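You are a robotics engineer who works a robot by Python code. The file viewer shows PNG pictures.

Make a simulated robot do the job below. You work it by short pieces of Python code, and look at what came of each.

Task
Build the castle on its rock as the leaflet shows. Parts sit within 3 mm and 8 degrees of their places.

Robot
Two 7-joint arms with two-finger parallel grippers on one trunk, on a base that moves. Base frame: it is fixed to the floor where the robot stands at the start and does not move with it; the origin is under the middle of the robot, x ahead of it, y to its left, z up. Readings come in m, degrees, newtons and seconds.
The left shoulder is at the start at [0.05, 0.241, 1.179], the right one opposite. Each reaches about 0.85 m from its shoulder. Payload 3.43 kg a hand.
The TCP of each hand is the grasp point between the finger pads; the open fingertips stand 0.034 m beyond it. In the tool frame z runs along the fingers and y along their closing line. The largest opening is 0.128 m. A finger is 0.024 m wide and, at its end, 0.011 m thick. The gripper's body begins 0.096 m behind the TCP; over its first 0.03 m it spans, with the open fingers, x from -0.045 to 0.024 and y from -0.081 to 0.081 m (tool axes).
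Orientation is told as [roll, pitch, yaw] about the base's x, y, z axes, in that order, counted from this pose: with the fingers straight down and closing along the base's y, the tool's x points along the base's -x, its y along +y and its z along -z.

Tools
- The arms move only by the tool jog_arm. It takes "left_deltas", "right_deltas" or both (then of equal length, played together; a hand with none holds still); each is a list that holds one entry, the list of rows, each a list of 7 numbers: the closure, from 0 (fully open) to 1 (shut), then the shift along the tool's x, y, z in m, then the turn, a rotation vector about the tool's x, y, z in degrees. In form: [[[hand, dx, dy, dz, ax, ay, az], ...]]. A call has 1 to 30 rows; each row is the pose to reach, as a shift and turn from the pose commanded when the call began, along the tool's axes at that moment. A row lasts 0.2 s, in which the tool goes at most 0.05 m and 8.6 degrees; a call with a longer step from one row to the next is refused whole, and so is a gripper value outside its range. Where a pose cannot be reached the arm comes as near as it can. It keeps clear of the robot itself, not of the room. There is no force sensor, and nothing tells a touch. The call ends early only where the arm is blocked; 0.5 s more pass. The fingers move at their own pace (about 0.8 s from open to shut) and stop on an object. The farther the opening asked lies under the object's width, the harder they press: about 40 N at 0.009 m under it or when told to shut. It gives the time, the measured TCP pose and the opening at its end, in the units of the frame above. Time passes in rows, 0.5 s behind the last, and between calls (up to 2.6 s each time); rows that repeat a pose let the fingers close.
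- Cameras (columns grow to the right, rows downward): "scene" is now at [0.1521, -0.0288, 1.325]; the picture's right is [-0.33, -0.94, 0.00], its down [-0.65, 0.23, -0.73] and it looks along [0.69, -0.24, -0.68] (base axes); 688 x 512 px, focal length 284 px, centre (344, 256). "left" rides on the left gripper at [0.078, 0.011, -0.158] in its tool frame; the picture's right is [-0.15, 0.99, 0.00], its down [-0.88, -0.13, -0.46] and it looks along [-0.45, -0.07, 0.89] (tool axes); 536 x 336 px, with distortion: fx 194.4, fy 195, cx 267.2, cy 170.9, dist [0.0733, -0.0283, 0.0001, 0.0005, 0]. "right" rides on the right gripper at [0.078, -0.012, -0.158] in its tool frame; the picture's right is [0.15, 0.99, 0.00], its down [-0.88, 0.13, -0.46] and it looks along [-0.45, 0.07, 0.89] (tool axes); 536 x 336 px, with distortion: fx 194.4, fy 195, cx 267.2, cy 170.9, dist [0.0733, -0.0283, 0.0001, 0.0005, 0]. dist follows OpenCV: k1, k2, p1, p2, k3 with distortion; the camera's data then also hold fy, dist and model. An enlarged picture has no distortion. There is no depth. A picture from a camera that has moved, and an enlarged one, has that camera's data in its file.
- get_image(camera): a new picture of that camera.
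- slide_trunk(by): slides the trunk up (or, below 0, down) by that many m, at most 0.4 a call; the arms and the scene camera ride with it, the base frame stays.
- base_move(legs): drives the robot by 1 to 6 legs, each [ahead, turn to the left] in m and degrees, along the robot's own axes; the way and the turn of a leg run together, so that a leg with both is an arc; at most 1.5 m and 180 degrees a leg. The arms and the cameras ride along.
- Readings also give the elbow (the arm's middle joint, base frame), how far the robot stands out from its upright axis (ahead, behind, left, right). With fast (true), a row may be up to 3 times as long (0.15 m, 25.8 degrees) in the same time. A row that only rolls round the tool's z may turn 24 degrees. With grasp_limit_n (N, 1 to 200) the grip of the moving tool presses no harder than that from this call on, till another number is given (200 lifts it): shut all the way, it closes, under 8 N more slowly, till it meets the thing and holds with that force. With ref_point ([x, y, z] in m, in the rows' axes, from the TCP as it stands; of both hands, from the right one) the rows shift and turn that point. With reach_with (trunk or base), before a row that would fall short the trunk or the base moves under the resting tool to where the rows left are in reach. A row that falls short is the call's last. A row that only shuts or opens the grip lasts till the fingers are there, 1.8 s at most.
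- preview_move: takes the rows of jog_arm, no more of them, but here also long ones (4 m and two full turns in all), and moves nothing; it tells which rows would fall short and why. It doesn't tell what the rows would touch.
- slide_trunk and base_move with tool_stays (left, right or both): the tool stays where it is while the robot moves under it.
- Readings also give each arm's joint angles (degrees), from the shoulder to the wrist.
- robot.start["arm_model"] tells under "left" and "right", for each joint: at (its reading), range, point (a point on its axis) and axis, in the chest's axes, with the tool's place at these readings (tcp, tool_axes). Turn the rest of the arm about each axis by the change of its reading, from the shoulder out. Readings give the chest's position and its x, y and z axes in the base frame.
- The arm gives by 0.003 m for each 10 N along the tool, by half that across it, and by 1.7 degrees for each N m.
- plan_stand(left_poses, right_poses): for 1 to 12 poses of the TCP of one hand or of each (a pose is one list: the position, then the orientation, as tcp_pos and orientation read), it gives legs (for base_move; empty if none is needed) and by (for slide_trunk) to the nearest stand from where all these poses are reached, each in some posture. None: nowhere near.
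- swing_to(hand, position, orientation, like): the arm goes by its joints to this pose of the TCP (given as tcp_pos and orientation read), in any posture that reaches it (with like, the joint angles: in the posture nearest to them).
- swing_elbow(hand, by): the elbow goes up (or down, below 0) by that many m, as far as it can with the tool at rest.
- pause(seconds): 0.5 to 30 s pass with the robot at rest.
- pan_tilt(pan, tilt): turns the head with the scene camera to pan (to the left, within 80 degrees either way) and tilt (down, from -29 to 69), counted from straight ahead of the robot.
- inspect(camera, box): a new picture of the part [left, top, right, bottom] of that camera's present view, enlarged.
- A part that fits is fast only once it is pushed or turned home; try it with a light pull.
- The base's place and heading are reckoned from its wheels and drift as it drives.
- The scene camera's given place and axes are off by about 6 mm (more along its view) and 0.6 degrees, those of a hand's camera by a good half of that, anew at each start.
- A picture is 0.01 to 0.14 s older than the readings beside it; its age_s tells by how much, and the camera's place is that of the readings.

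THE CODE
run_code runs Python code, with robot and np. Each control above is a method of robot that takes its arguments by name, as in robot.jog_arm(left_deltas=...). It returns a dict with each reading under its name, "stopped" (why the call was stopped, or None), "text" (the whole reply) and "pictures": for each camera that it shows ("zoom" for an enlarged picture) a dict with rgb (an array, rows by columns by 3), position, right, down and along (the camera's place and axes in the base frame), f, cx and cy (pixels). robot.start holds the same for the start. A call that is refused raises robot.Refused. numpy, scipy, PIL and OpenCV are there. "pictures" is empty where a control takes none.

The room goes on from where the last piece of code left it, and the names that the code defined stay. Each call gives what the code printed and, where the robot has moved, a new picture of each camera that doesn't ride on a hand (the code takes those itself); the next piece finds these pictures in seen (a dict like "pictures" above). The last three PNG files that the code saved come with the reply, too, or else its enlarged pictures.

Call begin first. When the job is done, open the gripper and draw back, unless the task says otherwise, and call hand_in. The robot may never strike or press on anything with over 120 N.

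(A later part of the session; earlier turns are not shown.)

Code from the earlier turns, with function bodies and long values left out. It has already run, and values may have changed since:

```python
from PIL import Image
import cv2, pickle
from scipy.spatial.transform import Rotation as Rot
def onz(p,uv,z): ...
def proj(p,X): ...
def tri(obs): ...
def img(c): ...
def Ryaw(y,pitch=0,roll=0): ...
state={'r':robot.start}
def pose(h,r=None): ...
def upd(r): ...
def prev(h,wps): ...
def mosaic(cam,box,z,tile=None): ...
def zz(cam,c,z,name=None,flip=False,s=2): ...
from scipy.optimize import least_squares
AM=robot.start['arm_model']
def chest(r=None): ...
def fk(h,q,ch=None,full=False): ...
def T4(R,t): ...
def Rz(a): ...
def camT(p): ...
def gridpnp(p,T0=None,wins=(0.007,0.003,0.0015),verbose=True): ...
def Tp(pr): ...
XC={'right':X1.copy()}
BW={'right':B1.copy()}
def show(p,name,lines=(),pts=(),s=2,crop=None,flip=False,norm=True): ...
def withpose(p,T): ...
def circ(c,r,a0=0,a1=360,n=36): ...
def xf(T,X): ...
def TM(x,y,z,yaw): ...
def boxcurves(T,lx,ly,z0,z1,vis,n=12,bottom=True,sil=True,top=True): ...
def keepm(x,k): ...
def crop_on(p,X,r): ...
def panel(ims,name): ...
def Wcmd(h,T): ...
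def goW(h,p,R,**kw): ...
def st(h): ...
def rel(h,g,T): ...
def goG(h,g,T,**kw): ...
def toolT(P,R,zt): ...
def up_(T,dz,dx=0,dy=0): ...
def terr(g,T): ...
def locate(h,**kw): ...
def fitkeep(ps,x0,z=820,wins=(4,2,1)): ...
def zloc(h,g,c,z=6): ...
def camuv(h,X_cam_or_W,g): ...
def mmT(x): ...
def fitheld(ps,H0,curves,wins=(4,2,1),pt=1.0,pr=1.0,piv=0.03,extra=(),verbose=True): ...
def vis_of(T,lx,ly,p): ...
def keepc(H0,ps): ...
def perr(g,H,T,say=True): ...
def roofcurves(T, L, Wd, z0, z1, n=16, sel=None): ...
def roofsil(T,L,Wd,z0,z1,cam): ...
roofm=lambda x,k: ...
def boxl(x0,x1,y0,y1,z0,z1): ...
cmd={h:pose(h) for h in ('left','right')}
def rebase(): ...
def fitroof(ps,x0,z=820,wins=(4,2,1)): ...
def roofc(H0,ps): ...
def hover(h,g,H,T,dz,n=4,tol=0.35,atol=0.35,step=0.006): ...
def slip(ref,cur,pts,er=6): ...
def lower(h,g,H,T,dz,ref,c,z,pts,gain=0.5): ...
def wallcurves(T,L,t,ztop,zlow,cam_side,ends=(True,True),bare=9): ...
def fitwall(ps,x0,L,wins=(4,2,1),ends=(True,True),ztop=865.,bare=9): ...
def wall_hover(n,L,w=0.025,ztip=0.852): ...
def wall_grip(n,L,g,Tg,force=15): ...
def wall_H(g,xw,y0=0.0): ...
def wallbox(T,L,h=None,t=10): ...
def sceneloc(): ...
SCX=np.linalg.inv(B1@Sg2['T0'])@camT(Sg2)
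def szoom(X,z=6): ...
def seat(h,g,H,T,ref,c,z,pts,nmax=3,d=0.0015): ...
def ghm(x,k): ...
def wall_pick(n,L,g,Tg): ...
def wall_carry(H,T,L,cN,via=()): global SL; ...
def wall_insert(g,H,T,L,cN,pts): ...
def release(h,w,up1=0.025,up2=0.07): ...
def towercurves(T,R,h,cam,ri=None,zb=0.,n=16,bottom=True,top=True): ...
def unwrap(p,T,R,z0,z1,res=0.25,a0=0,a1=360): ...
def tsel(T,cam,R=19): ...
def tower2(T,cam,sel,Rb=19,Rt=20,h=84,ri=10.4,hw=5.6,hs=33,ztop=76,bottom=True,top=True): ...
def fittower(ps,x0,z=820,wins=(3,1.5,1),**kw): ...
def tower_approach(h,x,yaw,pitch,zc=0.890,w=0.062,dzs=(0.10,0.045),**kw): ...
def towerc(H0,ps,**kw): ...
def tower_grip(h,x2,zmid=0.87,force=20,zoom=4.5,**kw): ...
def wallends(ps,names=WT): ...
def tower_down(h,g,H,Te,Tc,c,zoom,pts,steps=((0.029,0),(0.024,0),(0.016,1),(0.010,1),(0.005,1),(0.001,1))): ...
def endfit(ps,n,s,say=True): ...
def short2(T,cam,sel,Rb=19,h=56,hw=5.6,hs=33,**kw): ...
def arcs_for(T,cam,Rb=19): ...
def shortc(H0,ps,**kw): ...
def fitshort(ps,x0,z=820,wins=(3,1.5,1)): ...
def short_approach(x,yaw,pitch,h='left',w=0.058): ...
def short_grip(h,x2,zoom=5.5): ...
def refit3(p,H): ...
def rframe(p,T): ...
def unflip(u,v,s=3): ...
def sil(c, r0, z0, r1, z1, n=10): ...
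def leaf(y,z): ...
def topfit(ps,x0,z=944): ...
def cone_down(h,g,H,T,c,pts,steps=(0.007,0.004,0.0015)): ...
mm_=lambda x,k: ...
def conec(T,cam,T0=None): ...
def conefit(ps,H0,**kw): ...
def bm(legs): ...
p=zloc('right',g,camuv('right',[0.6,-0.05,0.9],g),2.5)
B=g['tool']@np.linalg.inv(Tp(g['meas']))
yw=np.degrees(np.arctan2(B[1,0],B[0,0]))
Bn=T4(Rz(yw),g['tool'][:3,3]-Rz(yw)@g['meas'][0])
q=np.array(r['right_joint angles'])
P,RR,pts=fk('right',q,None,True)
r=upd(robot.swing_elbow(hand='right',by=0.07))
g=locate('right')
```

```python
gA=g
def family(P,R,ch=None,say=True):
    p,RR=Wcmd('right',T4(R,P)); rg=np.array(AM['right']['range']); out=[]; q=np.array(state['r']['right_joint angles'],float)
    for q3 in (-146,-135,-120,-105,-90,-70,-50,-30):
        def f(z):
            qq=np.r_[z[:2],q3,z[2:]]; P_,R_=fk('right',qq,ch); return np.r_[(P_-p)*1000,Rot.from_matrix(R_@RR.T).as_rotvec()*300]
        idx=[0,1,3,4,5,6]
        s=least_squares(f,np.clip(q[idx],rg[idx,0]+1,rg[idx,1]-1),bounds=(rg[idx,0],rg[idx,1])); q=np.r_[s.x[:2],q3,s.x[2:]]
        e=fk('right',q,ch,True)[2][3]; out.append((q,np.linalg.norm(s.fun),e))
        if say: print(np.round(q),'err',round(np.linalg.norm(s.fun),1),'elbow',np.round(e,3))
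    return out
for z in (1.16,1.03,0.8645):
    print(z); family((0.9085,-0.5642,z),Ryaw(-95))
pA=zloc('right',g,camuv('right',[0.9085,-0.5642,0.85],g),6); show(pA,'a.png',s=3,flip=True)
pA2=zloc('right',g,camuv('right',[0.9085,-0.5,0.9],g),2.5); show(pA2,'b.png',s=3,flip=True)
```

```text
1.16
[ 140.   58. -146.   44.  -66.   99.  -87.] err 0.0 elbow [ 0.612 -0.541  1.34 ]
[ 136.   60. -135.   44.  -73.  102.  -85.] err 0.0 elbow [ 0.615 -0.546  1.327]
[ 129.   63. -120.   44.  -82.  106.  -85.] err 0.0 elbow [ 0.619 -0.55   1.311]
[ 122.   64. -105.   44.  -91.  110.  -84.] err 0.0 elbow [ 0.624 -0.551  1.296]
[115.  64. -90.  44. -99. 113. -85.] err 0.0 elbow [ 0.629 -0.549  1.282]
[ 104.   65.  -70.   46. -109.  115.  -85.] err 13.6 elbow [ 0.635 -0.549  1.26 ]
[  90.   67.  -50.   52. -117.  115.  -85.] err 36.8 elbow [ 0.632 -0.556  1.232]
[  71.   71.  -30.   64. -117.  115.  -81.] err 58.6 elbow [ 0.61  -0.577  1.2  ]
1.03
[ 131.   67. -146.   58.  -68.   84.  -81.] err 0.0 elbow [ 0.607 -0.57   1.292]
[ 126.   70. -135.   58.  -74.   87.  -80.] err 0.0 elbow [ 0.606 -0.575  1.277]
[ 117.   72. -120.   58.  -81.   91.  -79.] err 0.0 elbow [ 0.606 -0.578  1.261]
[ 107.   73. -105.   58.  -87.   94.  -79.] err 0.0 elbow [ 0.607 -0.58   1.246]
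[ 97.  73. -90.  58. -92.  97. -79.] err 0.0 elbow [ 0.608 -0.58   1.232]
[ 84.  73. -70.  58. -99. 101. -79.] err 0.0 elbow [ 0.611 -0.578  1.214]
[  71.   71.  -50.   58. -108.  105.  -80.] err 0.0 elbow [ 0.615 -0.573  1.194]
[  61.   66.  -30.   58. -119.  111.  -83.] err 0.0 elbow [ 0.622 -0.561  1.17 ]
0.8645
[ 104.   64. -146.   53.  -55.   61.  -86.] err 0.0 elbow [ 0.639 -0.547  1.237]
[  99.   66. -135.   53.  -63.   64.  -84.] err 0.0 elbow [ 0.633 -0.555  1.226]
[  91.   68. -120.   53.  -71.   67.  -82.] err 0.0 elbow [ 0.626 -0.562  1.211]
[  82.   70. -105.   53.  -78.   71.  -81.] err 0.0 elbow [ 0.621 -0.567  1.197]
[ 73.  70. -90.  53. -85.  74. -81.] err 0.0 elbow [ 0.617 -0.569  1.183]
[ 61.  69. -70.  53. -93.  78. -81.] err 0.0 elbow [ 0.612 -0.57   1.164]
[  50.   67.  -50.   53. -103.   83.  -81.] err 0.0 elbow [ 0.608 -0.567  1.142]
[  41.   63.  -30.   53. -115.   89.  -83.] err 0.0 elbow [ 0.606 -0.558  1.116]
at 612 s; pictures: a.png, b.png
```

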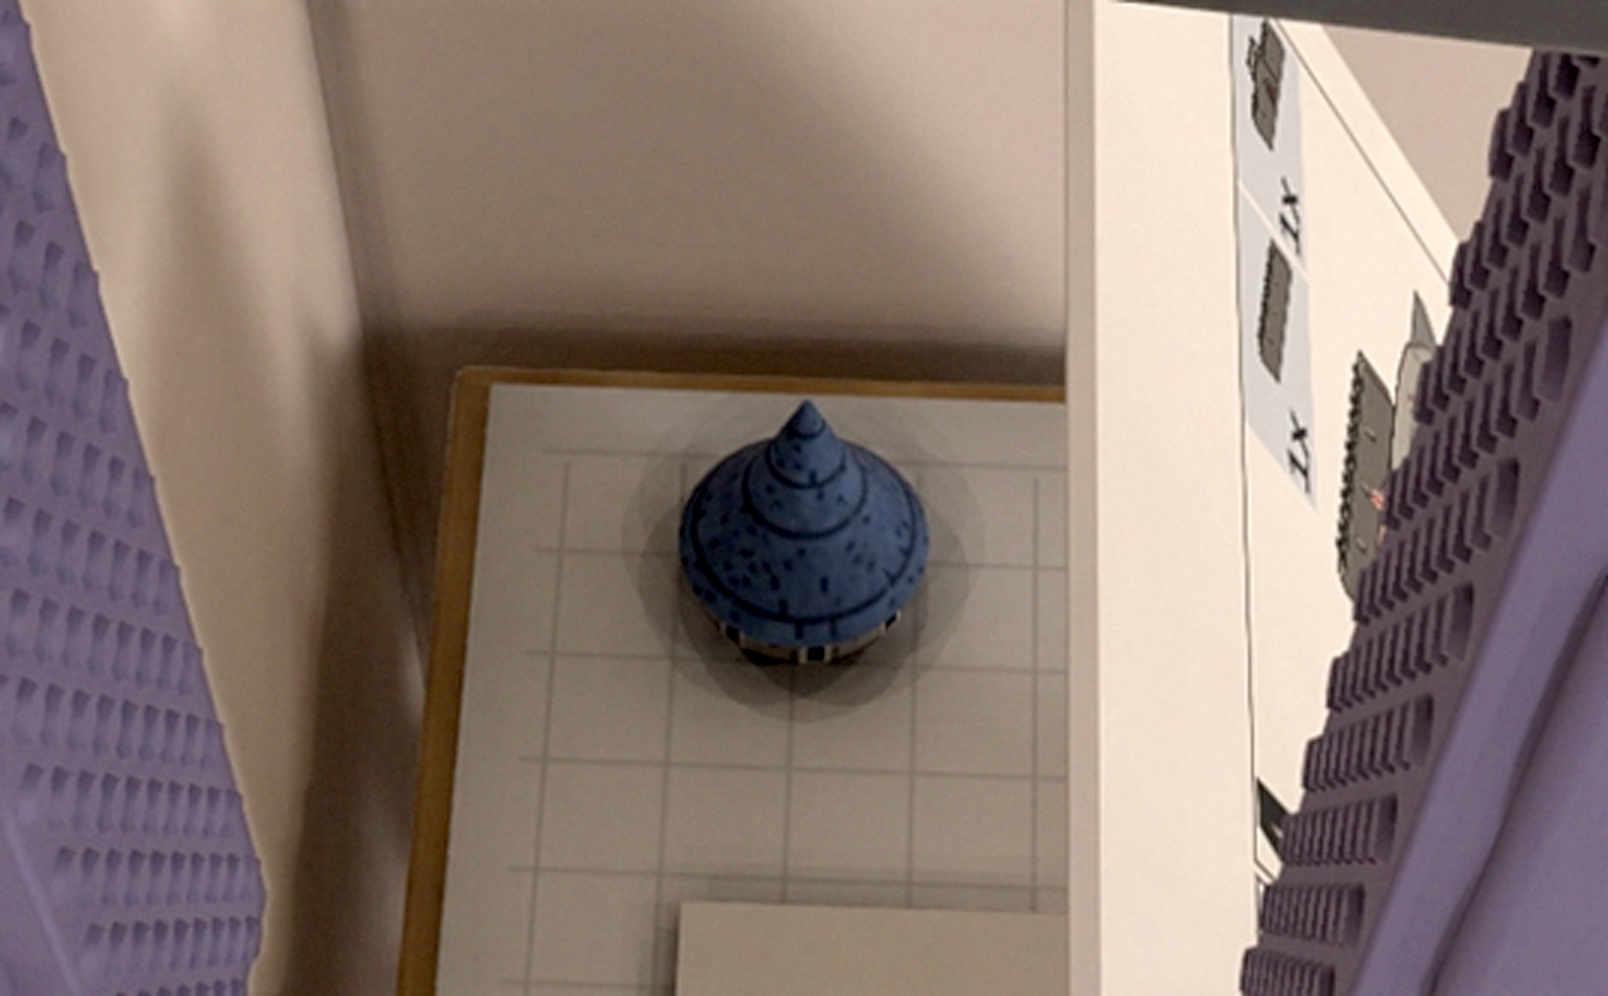

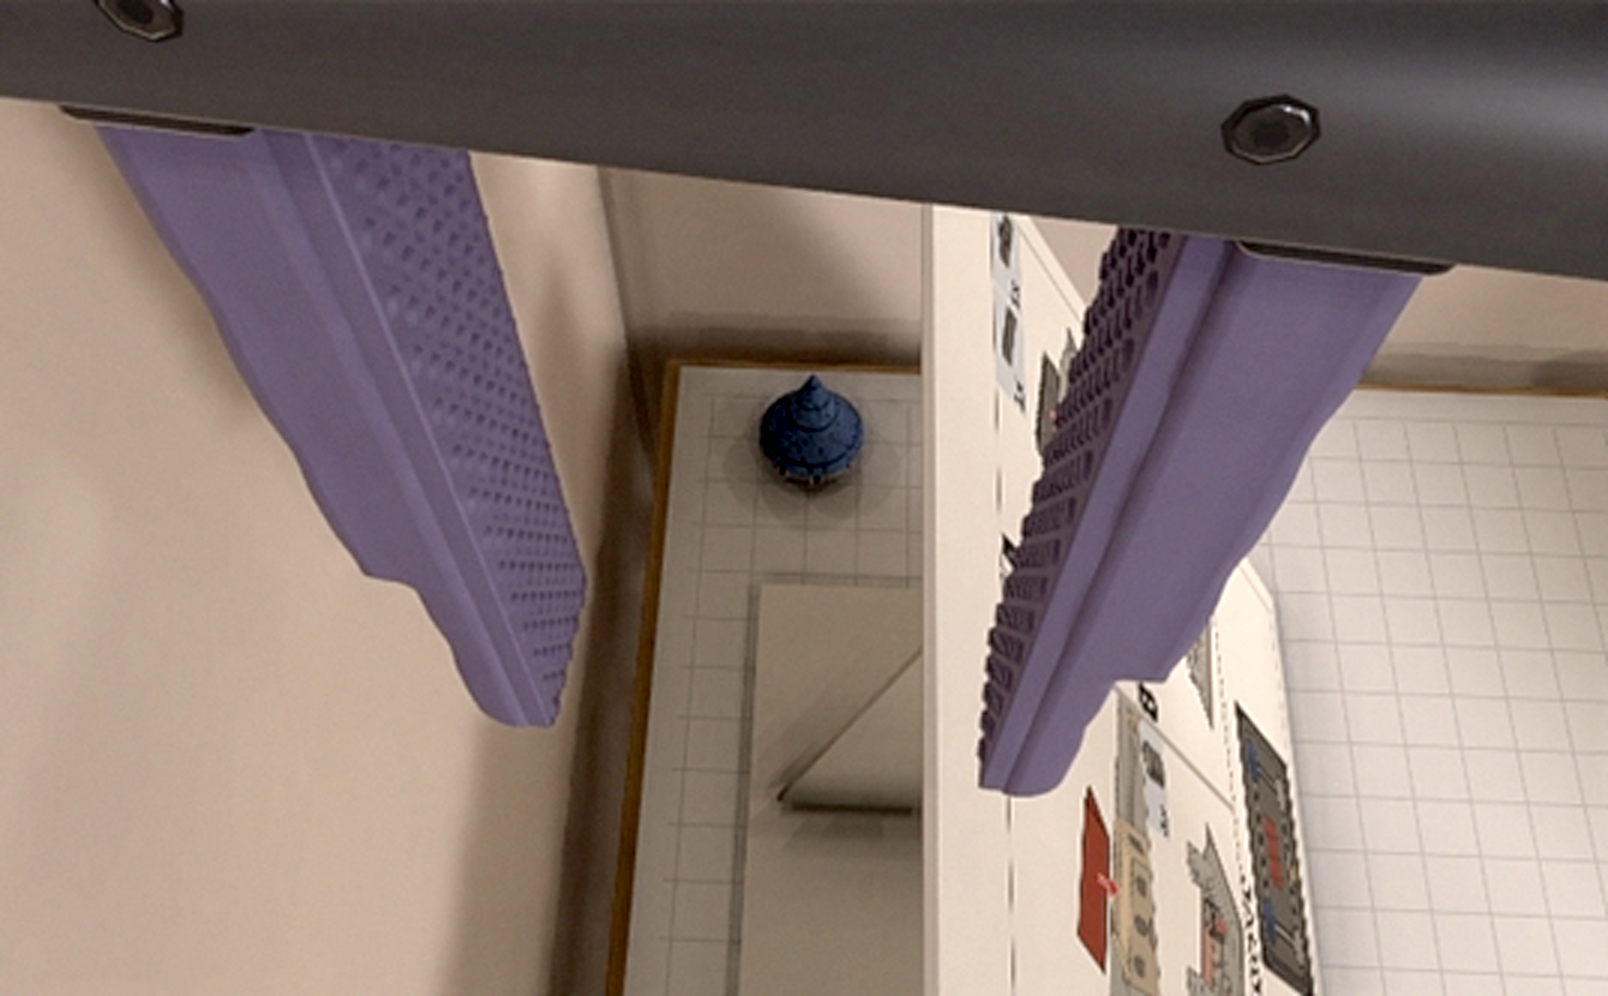

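```python
goW('right',(0.84,-0.20,1.165),Ryaw(-70,0),quiet=True); st('right')
goW('right',(0.70,-0.05,1.165),Ryaw(-40,-3),quiet=True); st('right')
r=bm([[-0.09,0],[0,30],[0.05,0],[0,-11.3]])
r=upd(robot.pan_tilt(pan=-55,tilt=40))
c,C=chest(); print('shoulder',c+C@[0.05,-0.241,0]); st('right'); print(pose('right')[0])
```

```text
q [131.1, 37.4, -122.7, 78.7, -58.5, 91.9, -54.9] elbow [0.6497, -0.4348, 1.3788] out [0.579, 0.28, 0.59, 0.49]
q [131.3, 19.0, -111.4, 90.2, -53.9, 87.5, -55.3] elbow [0.6398, -0.3428, 1.4143] out [0.506, 0.28, 0.59, 0.392]
[0.211, -0.1426, 40.7] None [0.506, 0.28, 0.591, 0.393]
shoulder [ 0.405  -0.29    1.2213]
q [131.2, 19.2, -111.3, 90.2, -54.0, 87.5, -55.4] elbow [0.6351, -0.2033, 1.4128] out [0.506, 0.28, 0.59, 0.393]
[0.5954 0.0873 1.1661]
at 621 s; pictures: scene
```

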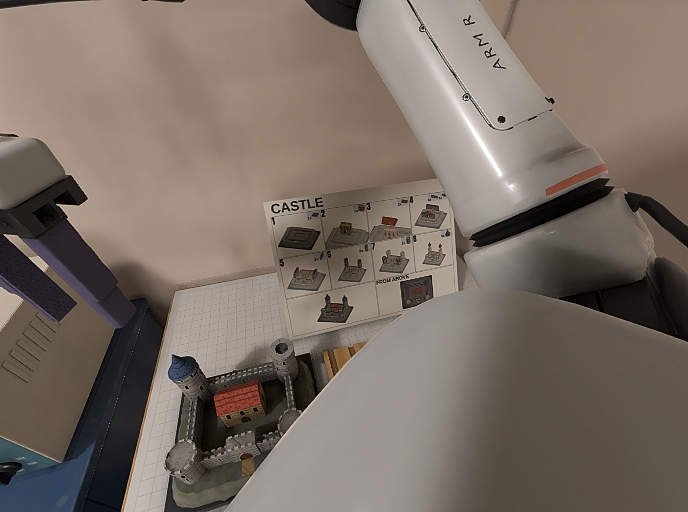

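```python
goW('right',(0.70,-0.06,1.16),Ryaw(-30,-3),quiet=True)
g=locate('right',wins=(0.009,0.003,0.0015))
def rebase1(g):
    B=g['tool']@np.linalg.inv(Tp(g['meas'])); yw=np.degrees(np.arctan2(B[1,0],B[0,0])); Bn=T4(Rz(yw),g['tool'][:3,3]-Rz(yw)@g['meas'][0])
    for h in BW: BW[h]=Bn.copy()
p=zloc('right',g,camuv('right',[0.63,-0.0,0.93],g),2.5)
show(p,'a.png',[circ((0.63149,-0.0793,0.9442),0.02),circ((0.62933,0.07041,0.9543),0.0204)],s=2)
rebase1(g)
for z in (1.15,1.03,0.8645):
    print(z); family((0.9085,-0.5642,z),Ryaw(-100))
goW('right',(0.84,-0.20,1.16),Ryaw(-70,0),quiet=True); st('right')
goW('right',(0.895,-0.32,1.16),Ryaw(-95,0),quiet=True); st('right')
goW('right',(0.905,-0.42,1.16),Ryaw(-100,0),step=0.02); st('right')
g=locate('right'); gB=g
Image.fromarray(cv2.resize(img('right')['rgb'][::-1,::-1],None,fx=3,fy=3,interpolation=cv2.INTER_CUBIC)).save('b.png')
```

```text
n=708 inl=706 rms=0.046 shift=[ 1.1 -1.2 -1.1] rot=[-0.02 -0.04  0.22] sd=[0.03 0.04 0.02]
tool W [ 700.0686  -60.6107 1158.214 ] [  0.208   -2.9443 -29.9186]
1.15
[ 165.   78. -146.   35.  -99.  110.  -91.] err 0.0 elbow [ 0.629 -0.495  1.289]
[ 159.   79. -135.   35. -104.  112.  -91.] err 0.0 elbow [ 0.631 -0.494  1.283]
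[ 150.   81. -120.   35. -111.  113.  -92.] err 0.0 elbow [ 0.635 -0.492  1.275]
[ 141.   81. -105.   35. -116.  115.  -92.] err 0.1 elbow [ 0.638 -0.49   1.269]
[ 130.   79.  -90.   30. -122.  115.  -95.] err 5.2 elbow [ 0.646 -0.48   1.271]
[ 121.   75.  -70.   22. -136.  115. -101.] err 10.4 elbow [ 0.658 -0.461  1.278]
[ 117.   71.  -50.   17. -154.  115. -105.] err 12.2 elbow [ 0.665 -0.447  1.285]
[ 107.   72.  -30.   21. -164.  115. -106.] err 19.4 elbow [ 0.669 -0.448  1.269]
1.03
[ 170.   95. -146.   47. -110.  104.  -86.] err 2.9 elbow [ 0.618 -0.516  1.204]
[ 158.   95. -135.   49. -109.  104.  -85.] err 0.0 elbow [ 0.613 -0.52   1.203]
[ 139.   94. -120.   49. -105.  102.  -85.] err 0.0 elbow [ 0.611 -0.522  1.212]
[ 121.   94. -105.   49. -102.  101.  -84.] err 0.0 elbow [ 0.61  -0.523  1.217]
[103.  93. -90.  49. -99.  99. -84.] err 0.0 elbow [ 0.609 -0.524  1.222]
[ 80.  94. -70.  49. -96.  98. -84.] err 0.0 elbow [ 0.608 -0.525  1.229]
[ 55.  95. -50.  49. -92.  96. -84.] err 0.0 elbow [ 0.607 -0.526  1.238]
[ 13. 103. -30.  49. -70.  86. -85.] err 0.1 elbow [ 0.607 -0.518  1.282]
0.8645
[ 108.   87. -146.   43.  -59.   66.  -90.] err 0.0 elbow [ 0.632 -0.502  1.215]
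[  99.   87. -135.   43.  -62.   67.  -89.] err 0.0 elbow [ 0.631 -0.504  1.212]
[  86.   88. -120.   43.  -64.   67.  -89.] err 0.0 elbow [ 0.629 -0.505  1.21 ]
[  72.   88. -105.   43.  -65.   68.  -89.] err 0.0 elbow [ 0.628 -0.506  1.207]
[ 59.  88. -90.  43. -67.  68. -88.] err 0.0 elbow [ 0.627 -0.507  1.205]
[ 40.  88. -70.  43. -69.  69. -88.] err 0.0 elbow [ 0.626 -0.508  1.203]
[ 23.  87. -50.  43. -71.  70. -88.] err 0.0 elbow [ 0.624 -0.509  1.199]
[  6.  86. -30.  43. -75.  71. -87.] err 0.0 elbow [ 0.622 -0.51   1.194]
q [142.6, 65.2, -128.7, 85.3, -70.9, 102.2, -53.9] elbow [0.6602, -0.4317, 1.3255] out [0.503, 0.28, 0.591, 0.58]
q [145.9, 73.9, -128.7, 71.2, -81.6, 109.3, -50.0] elbow [0.6496, -0.4658, 1.2914] out [0.465, 0.28, 0.59, 0.648]
right t=628.4 pos=[ 0.9015 -0.4245  1.1616] ori=[-0.1, -0.1, -100.4] w=0.0583 err_mm=[ 1.1 -0.9 -0.6] aerr=[-0.1  0.1 -0. ] stop=None
q [150.7, 80.4, -126.7, 61.9, -93.7, 114.9, -61.3] elbow [0.636, -0.4914, 1.2701] out [0.413, 0.28, 0.59, 0.732]
n=442 inl=441 rms=0.055 shift=[-1.6  0.   0. ] rot=[ 0.04 -0.02 -0.08] sd=[0.06 0.07 0.05]
tool W [ 904.3958 -420.5145 1159.304 ] [  -0.0898   -0.1623 -100.1015]
at 629 s; pictures: scene, a.png, b.png
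```

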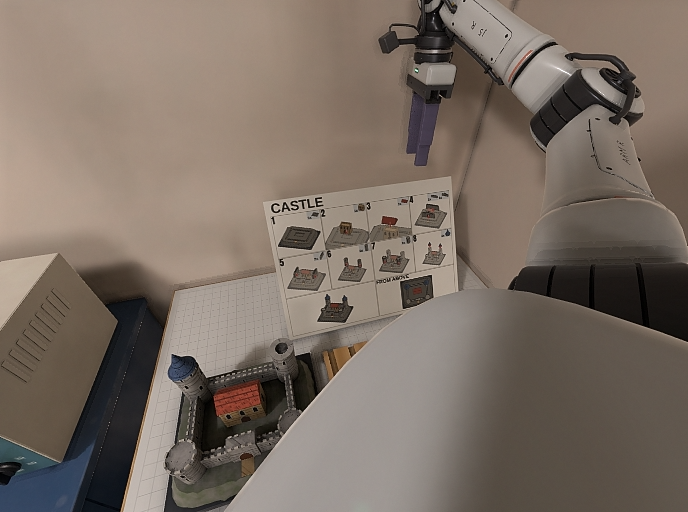

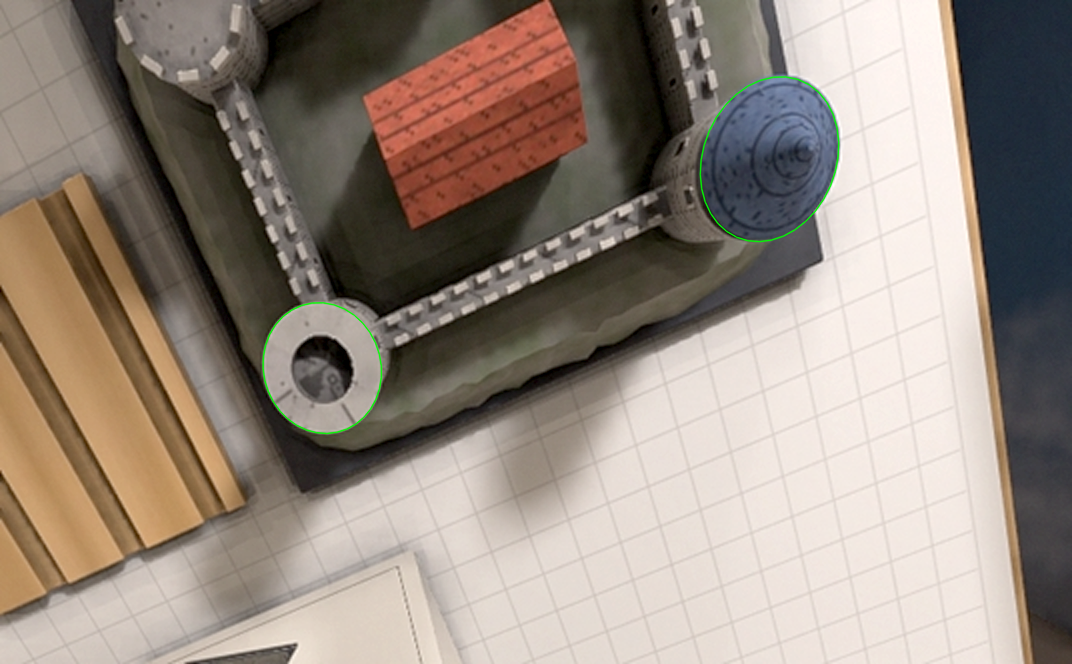

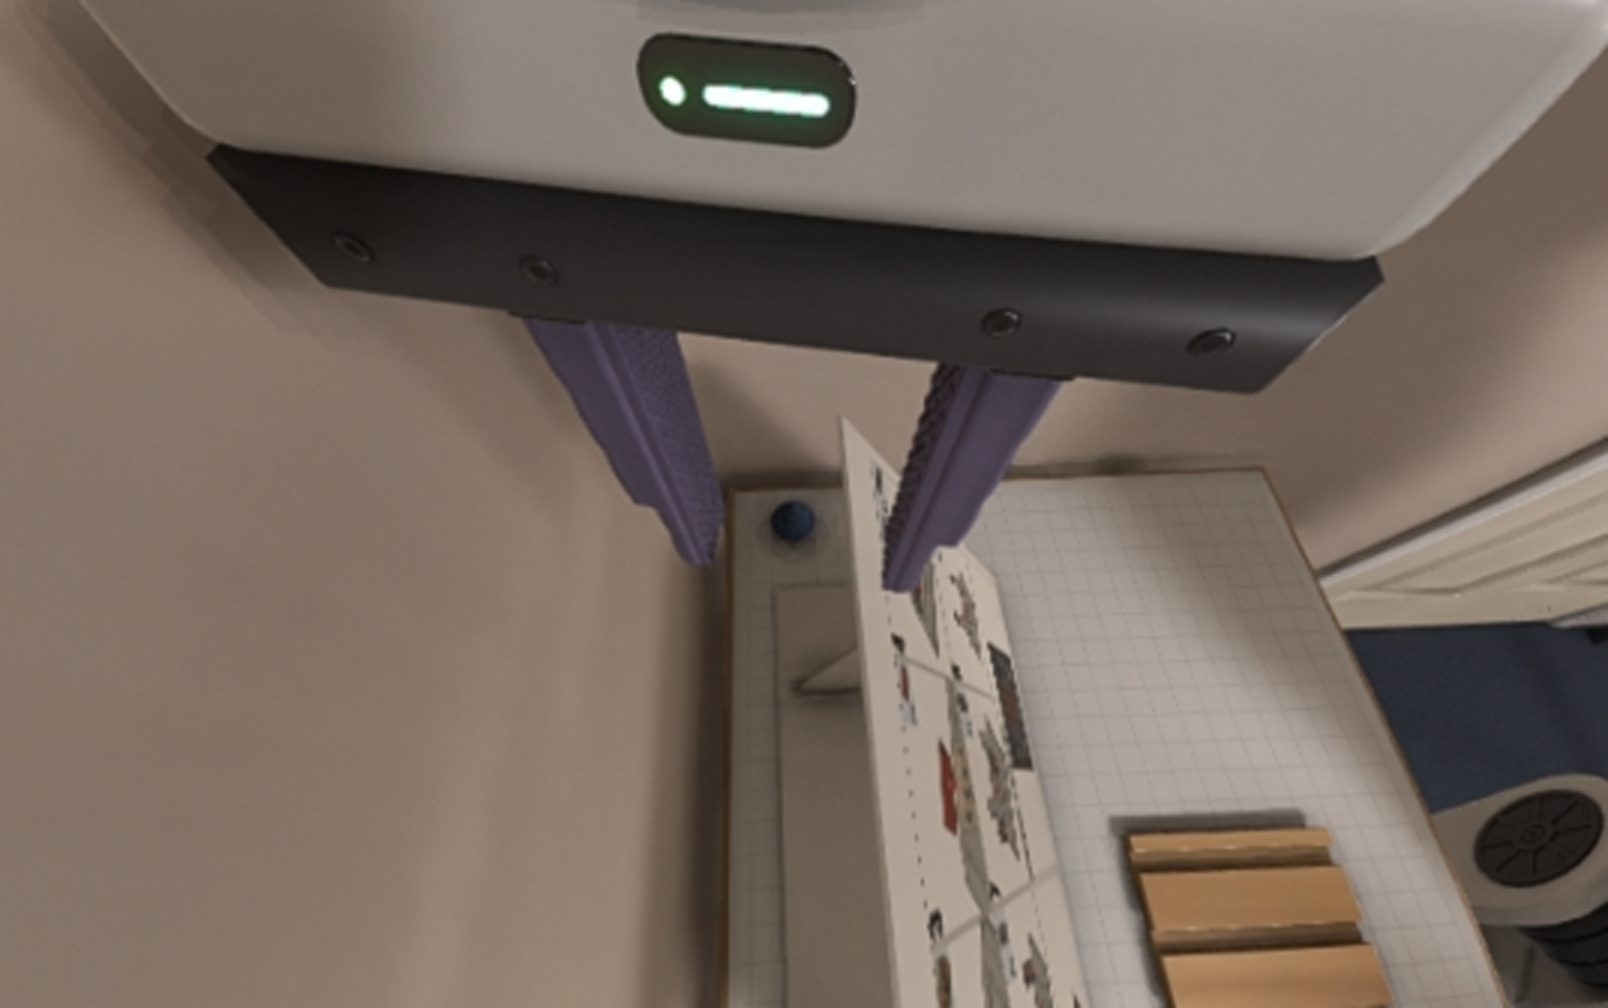

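```python
m_=mosaic('scene',[120,150,500,480],2.5); SL=gridpnp(m_,BW['right']@camT(m_)@SCX,wins=(0.007,0.003,0.0015))
def box_edges(x0,x1,y0,y1,z0,z1):
    c=np.array([[x,y,z] for x in (x0,x1) for y in (y0,y1) for z in (z0,z1)]); E=[(0,1),(2,3),(4,5),(6,7),(0,2),(1,3),(4,6),(5,7),(0,4),(1,5),(2,6),(3,7)]
    return [np.linspace(c[i],c[j],8) for i,j in E]
Rc=XC['right'][:3,:3]; pc=XC['right'][:3,3]
camb=[pc+e@Rc.T for e in box_edges(-0.016,0.016,-0.016,0.016,-0.03,0.0)]
HB=box_edges(-0.024,0.024,-0.067,0.067,-0.137,-0.096)+camb
ph=szoom(xf(g['tool'],[0.02,0,-0.15]),5)
show(ph,'a.png',[xf(g['tool'],e) for e in HB],s=2)
LC=np.array([0.885,-0.505,1.09])
pl=szoom(LC,6); pr_=zloc('right',g,camuv('right',LC,g),6)
panel([show(pl,None,pts=[LC],s=4,crop=crop_on(pl,LC,100)),show(pr_,None,pts=[LC],s=4,crop=crop_on(pr_,LC,100))],'b.png'); print(crop_on(pl,LC,100),crop_on(pr_,LC,100))
```

```text
n=346 inl=339 rms=0.055 shift=[-0.4  0.7  0.7] rot=[ 0.02  0.08 -0.08] sd=[0.09 0.11 0.04]
(np.float64(244.07854083804676), np.float64(155.77999420027288), np.float64(444.07854083804676), np.float64(355.7799942002729)) (np.float64(167.57552609815588), np.float64(66.81568346831887), np.float64(367.5755260981559), np.float64(266.81568346831887))
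at 629 s; pictures: a.png, b.png
```

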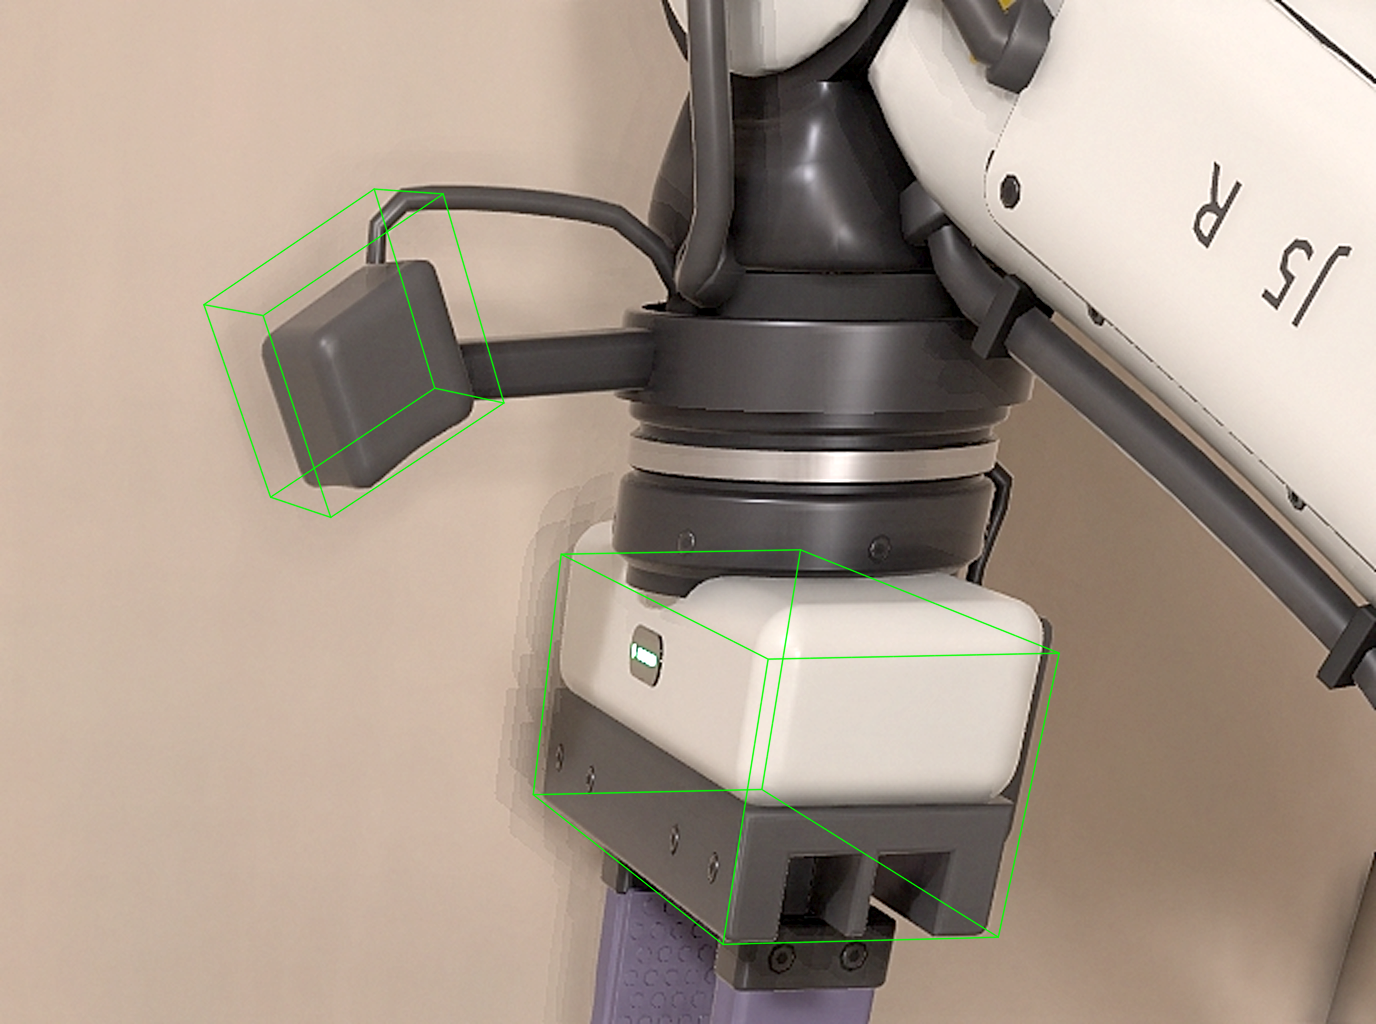

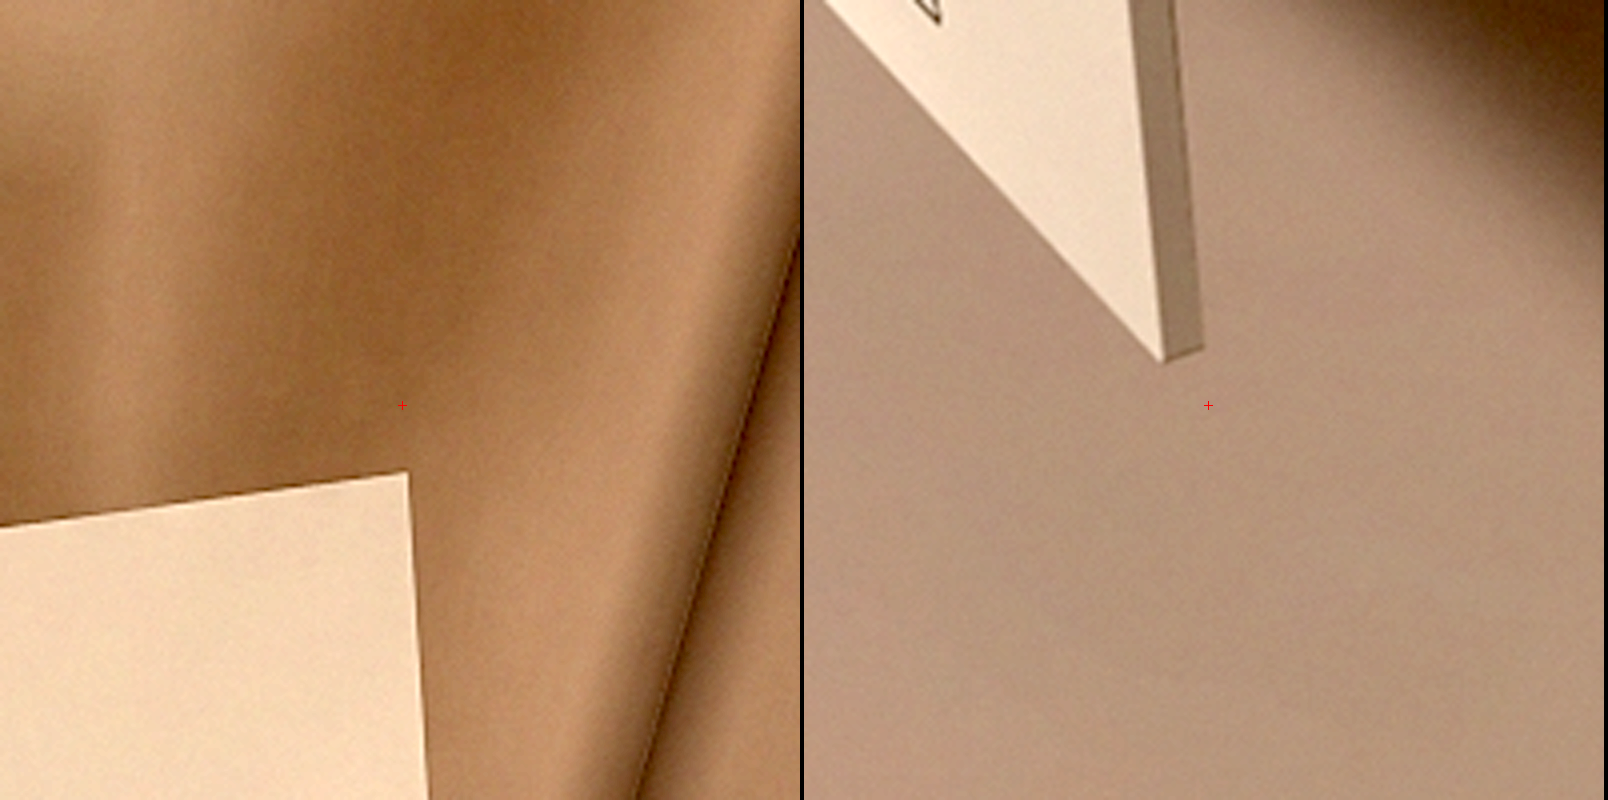

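```python
uc=lambda u,v,o,s=4: (o[0]+(u+.5)/s-.5,o[1]+(v+.5)/s-.5)
LC,res_=tri([(pl,uc(407,472,(244,155))),(pr_,uc(1164-804,363,(167,66)))]); print('corner',LC*1000,res_*1000)
print('back corner',onz(pr_,uc(1204-804,348,(167,66)),LC[2]-0.002)*1000)
pB=zloc('right',g,camuv('right',[0.9085,-0.5642,0.85],g),6)
T2,x,m=conefit([pA,pB],TM(908.5,-564.2,820,0),pt=3,pr=1); print(T2[:3,3]*1000)
a1=unwrap(pA,T2,17.9,4,17,res=0.15,a0=10,a1=170); Image.fromarray(cv2.resize(a1,None,fx=4,fy=4,interpolation=cv2.INTER_CUBIC)).save('a.png')
def boxpts(x0,x1,y0,y1,z0,z1,d=0.004):
    G=np.stack(np.meshgrid(*[np.linspace(a,b,max(2,int((b-a)/d)+1)) for a,b in ((x0,x1),(y0,y1),(z0,z1))],indexing='ij'),-1)
    M=np.ones(G.shape[:3],bool); M[1:-1,1:-1,1:-1]=False; return G[M]
def cylpts(r,z0,z1): return np.vstack([circ((0,0,z),r,0,350,36) for z in np.linspace(z0,z1,12)])
HP=dict(fing=np.vstack([boxpts(-.012,.012,.028,.045,-.096,.034),boxpts(-.012,.012,-.045,-.028,-.096,.034)]),body=boxpts(-.024,.024,-.067,.067,-.148,-.096),
        conn=boxpts(-.045,-.024,-.02,.02,-.145,-.096),flange=cylpts(0.04,-.2,-.148),wrist=cylpts(0.052,-.29,-.2),
        cam=np.vstack([pc+boxpts(-.016,.016,-.016,.016,-.03,0)@Rc.T,boxpts(0.03,0.075,-0.02,0.006,-0.183,-0.168)]))
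u_=np.array([LC[0]-0.733,0,LC[2]-0.827]); Ll=np.linalg.norm(u_); u_/=Ll; n_=np.array([u_[2],0,-u_[0]])
def clear(P,R,say=False):
    out={}
    for k,X in HP.items():
        X=X@R.T+P; D=X-LC
        a=D@u_; b=D@n_; c=D[:,1]
        dl=np.sqrt(np.maximum(a,0)**2+np.maximum(np.maximum(-b,b-0.004),0)**2+np.maximum(-c,0)**2).min()
        out[k+'-leaf']=dl; out[k+'-right']=(X[:,1]-(-0.631-(0.995-X[:,0])*0.0175)).min(); out[k+'-back']=((0.995-(X[:,1]+0.631)*0.0175)-X[:,0]).min()
    s=sorted(out.items(),key=lambda kv:kv[1])
    if say: print([(k,round(v*1000,1)) for k,v in s[:5]])
    return s[0][1],s[0][0]
for yaw in (-95,-100,-105,-110,-115,-120):
  for pit in (0,-3):
    row=[]
    for rol in (-4,-2,0,2):
        R=Ryaw(yaw,pit,rol); P0=np.array([T2[0,3],T2[1,3],0.837])-R[:,2]*0.0275
        w=min(clear(P0+[0,0,dz],R) for dz in np.arange(0,0.28,0.01)); row.append((rol,round(w[0]*1000),w[1]))
    print(yaw,pit,row)
```

```text
corner [ 882.0632 -505.4669 1084.5952] [0.1749 0.1749]
back corner [ 884.3349 -506.0286 1082.5952]
n 148 of 156 inl 136 med 0.14 x [-0.22  0.59  0.85 -0.1  -0.06 -0.06] sd [0.03 0.18 0.31 0.1  0.09 1.  ]
[ 908.3016 -563.6412  820.8495]
-95 0 [(-4, 4, 'body-back'), (-2, 6, 'cam-leaf'), (0, 0, 'cam-leaf'), (2, 0, 'cam-leaf')]
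-95 -3 [(-4, 3, 'body-back'), (-2, 5, 'wrist-leaf'), (0, 1, 'cam-leaf'), (2, 0, 'cam-leaf')]
-100 0 [(-4, 3, 'body-back'), (-2, 9, 'body-back'), (0, 7, 'cam-leaf'), (2, 0, 'cam-leaf')]
-100 -3 [(-4, 2, 'body-back'), (-2, 7, 'wrist-leaf'), (0, 1, 'wrist-leaf'), (2, 0, 'wrist-leaf')]
-105 0 [(-4, 3, 'body-back'), (-2, 9, 'body-back'), (0, 11, 'wrist-leaf'), (2, 6, 'wrist-leaf')]
-105 -3 [(-4, 0, 'body-back'), (-2, 6, 'body-back'), (0, 3, 'wrist-leaf'), (2, 0, 'wrist-leaf')]
-110 0 [(-4, 3, 'body-back'), (-2, 9, 'body-back'), (0, 11, 'wrist-leaf'), (2, 6, 'wrist-leaf')]
-110 -3 [(-4, 0, 'body-back'), (-2, 5, 'body-back'), (0, 2, 'wrist-leaf'), (2, 0, 'wrist-leaf')]
-115 0 [(-4, 4, 'body-back'), (-2, 9, 'body-back'), (0, 8, 'body-leaf'), (2, 5, 'wrist-leaf')]
-115 -3 [(-4, 0, 'body-back'), (-2, 2, 'body-leaf'), (0, 0, 'body-leaf'), (2, 0, 'body-leaf')]
-120 0 [(-4, 5, 'body-back'), (-2, 6, 'body-leaf'), (0, 4, 'body-leaf'), (2, 1, 'body-leaf')]
-120 -3 [(-4, 1, 'body-back'), (-2, 0, 'body-leaf'), (0, 0, 'body-leaf'), (2, 0, 'body-leaf')]
at 629 s; pictures: a.png
```

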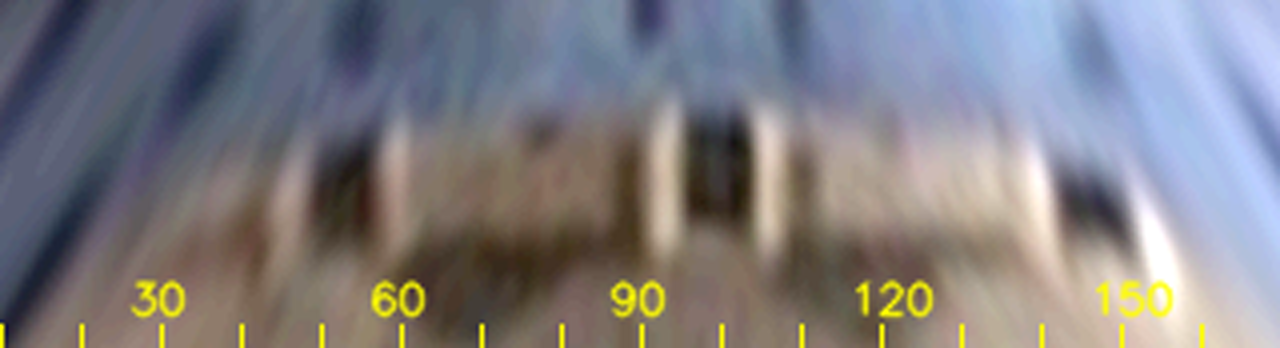

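```python
r=upd(robot.pan_tilt(pan=-62,tilt=10))
s0=img('scene'); Ts=BW['right']@camT(s0)@SCX; s0=withpose(s0,Ts)
W0=xf(g['tool'],[0,0,-0.236]); u=proj(s0,W0)[0]
pw=withpose(zz('scene',u+[20,0],3),Ts)
q=np.array(r['right_joint angles']); P,RR,pts=fk('right',q,None,True); El=xf(BW['right'],pts[3])
fa=(El-W0)/np.linalg.norm(El-W0); ax6=np.cross(fa,[0,0,1]); ax6/=np.linalg.norm(ax6); print(fa,ax6)
e2=np.cross(ax6,fa); th=np.radians(np.arange(0,361,10))
Ls=[(W0+s*ax6+0.04*(np.outer(np.cos(th),fa)+np.outer(np.sin(th),e2)),k) for k,s in enumerate((-0.04,0.04))]
Ls+=[(W0+d*fa+0.045*(np.outer(np.cos(th),ax6)+np.outer(np.sin(th),e2)),2) for d in (0.06,0.12,0.2)]
show(pw,'a.png',Ls,s=2)
```

```text
[-0.8792 -0.2287 -0.4179] [-0.2518  0.9678  0.    ]
at 630 s; pictures: scene, a.png
```

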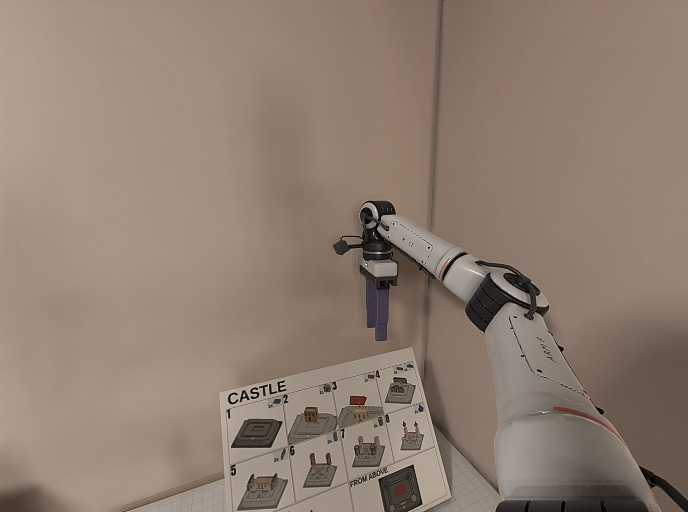

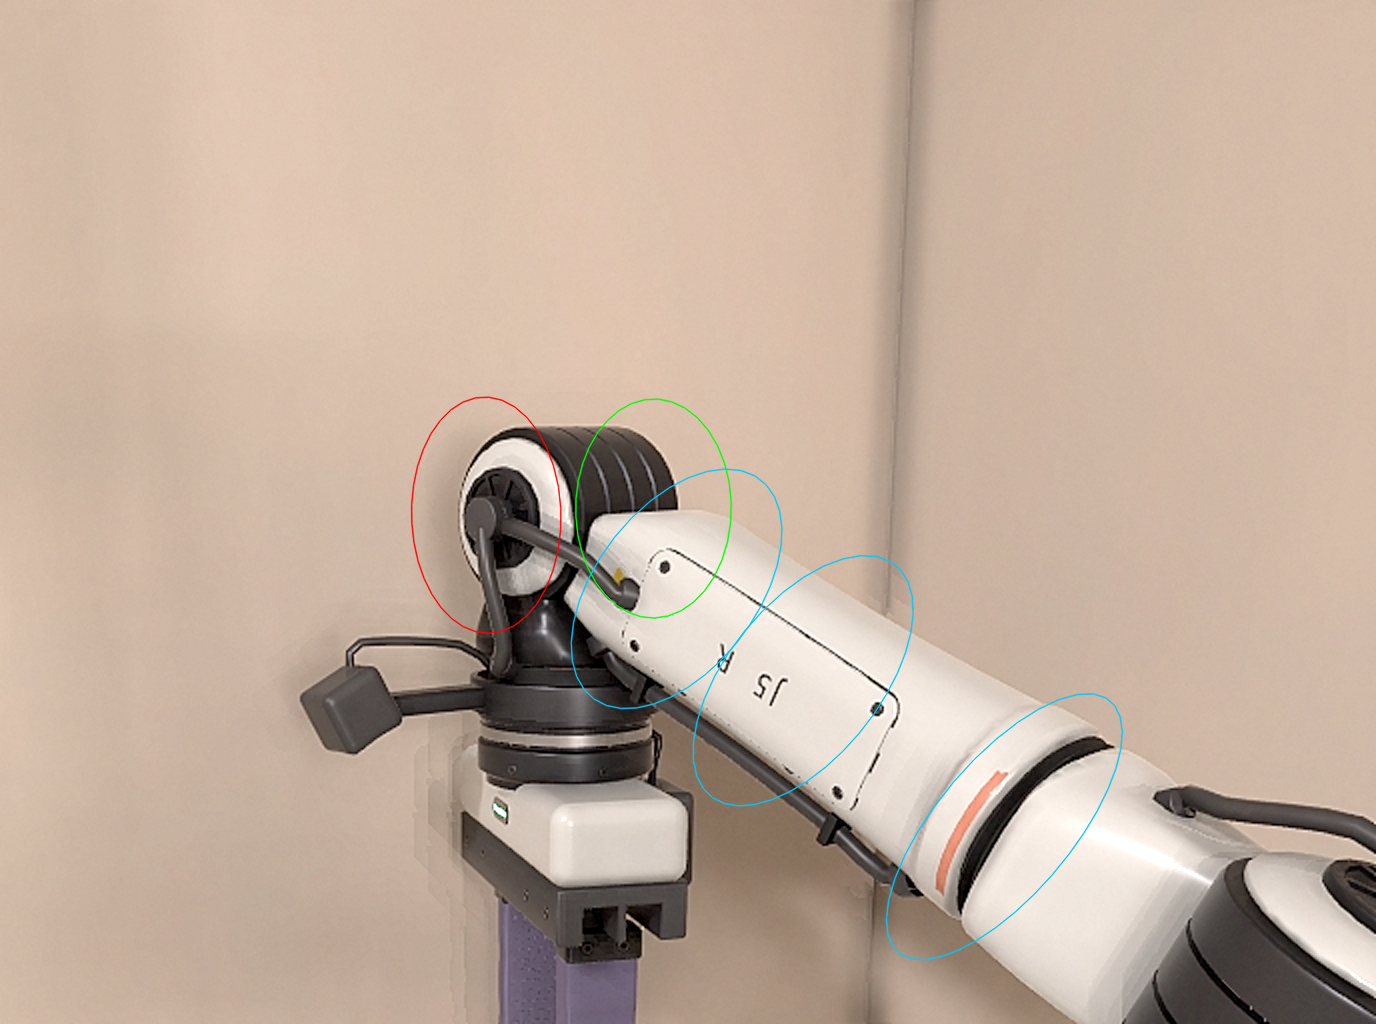

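```python
r=upd(robot.pan_tilt(pan=-62,tilt=25))
RG=Ryaw(-107,0,0); c2=np.array([0.9083,-0.5640,0.8645])
wp=[Wcmd('right',T4(R_,P_)) for P_,R_ in [((0.903,-0.46,1.14),Ryaw(-104)),((0.904,-0.555,1.135),RG),((0.9075,-0.563,1.08),RG),((0.908,-0.564,0.98),RG),(c2,RG)]]
prev('right',wp)
p=zloc('right',g,camuv('right',[0.96,-0.6,0.85],g),3)
show(p,'a.png',[np.array([[0.995,-0.631,z] for z in np.linspace(0.7,1.1,20)])],s=2,flip=True)
```

```text
every row is in reach
at 631 s; pictures: scene, a.png
```

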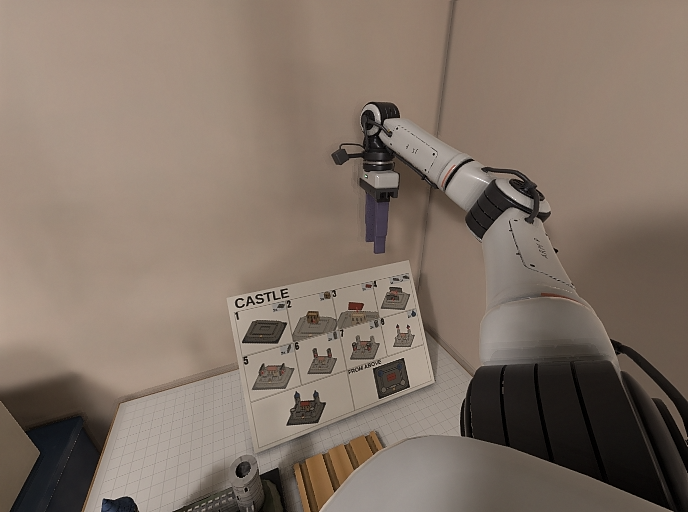

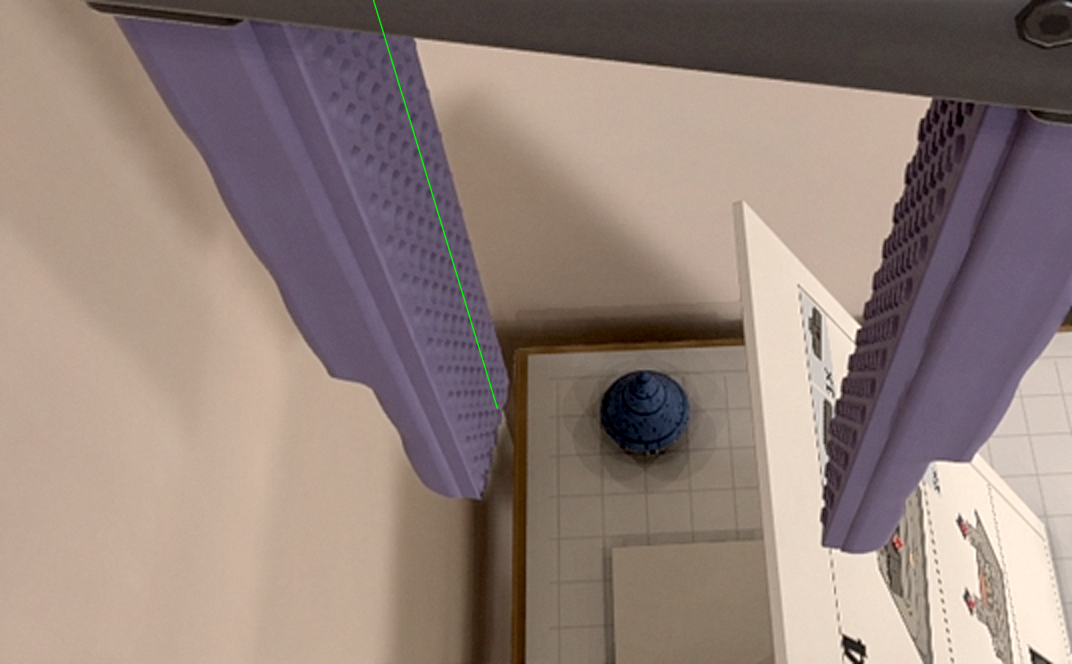

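```python
goW('right',(0.903,-0.46,1.14),Ryaw(-104),step=0.012); st('right')
goW('right',(0.903,-0.51,1.135),RG,step=0.012); st('right')
goW('right',(0.904,-0.555,1.13),RG,step=0.01); st('right')
g=locate('right'); clear(g['tool'][:3,3],g['tool'][:3,:3],True)
CL=[np.array([[0.995,-0.631,z] for z in np.linspace(0.7,1.4,20)])]
panel([show(pA,None,CL,s=2,flip=True),show(s0,None,CL,s=3,crop=(370,130,500,400))],'a.png')
Image.fromarray(cv2.resize(img('right')['rgb'][::-1,::-1],None,fx=2,fy=2,interpolation=cv2.INTER_CUBIC)).save('b.png')
```

```text
right t=632.6 pos=[ 0.8977 -0.4651  1.1418] ori=[-0.2, 0.2, -104.2] w=0.0583 err_mm=[-0.5 -1.5 -0.4] aerr=[0.2 0.1 0.2] stop=None
q [152.9, 85.6, -125.3, 61.0, -100.2, 116.0, -63.2] elbow [0.627, -0.5047, 1.2477] out [0.388, 0.28, 0.59, 0.762]
right t=634.2 pos=[ 0.8976 -0.515   1.1367] ori=[-0.4, -0.1, -107.2] w=0.0583 err_mm=[-0.2 -1.4 -0.5] aerr=[0.  0.4 0.2] stop=None
q [164.8, 86.0, -136.0, 53.1, -105.0, 115.5, -70.3] elbow [0.6242, -0.5096, 1.2524] out [0.359, 0.28, 0.59, 0.801]
right t=635.7 pos=[ 0.8967 -0.5589  1.1338] ori=[-0.4, -0.1, -107.2] w=0.0583 err_mm=[-1.8 -0.3  1.6] aerr=[0.  0.4 0.2] stop=None
q [164.3, 84.9, -135.1, 43.5, -108.7, 113.7, -79.9] elbow [0.6242, -0.5072, 1.256] out [0.358, 0.28, 0.59, 0.835]
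n=385 inl=385 rms=0.046 shift=[-0.9 -0.2 -0.8] rot=[0.01 0.05 0.05] sd=[0.06 0.07 0.06]
tool W [ 900.9965 -555.5982 1130.6517] [  -0.3466   -0.1041 -106.7634]
[('body-back', np.float64(20.6)), ('wrist-right', np.float64(25.0)), ('conn-right', np.float64(28.1)), ('fing-leaf', np.float64(33.0)), ('body-right', np.float64(33.7))]
at 636 s; pictures: scene, a.png, b.png
```

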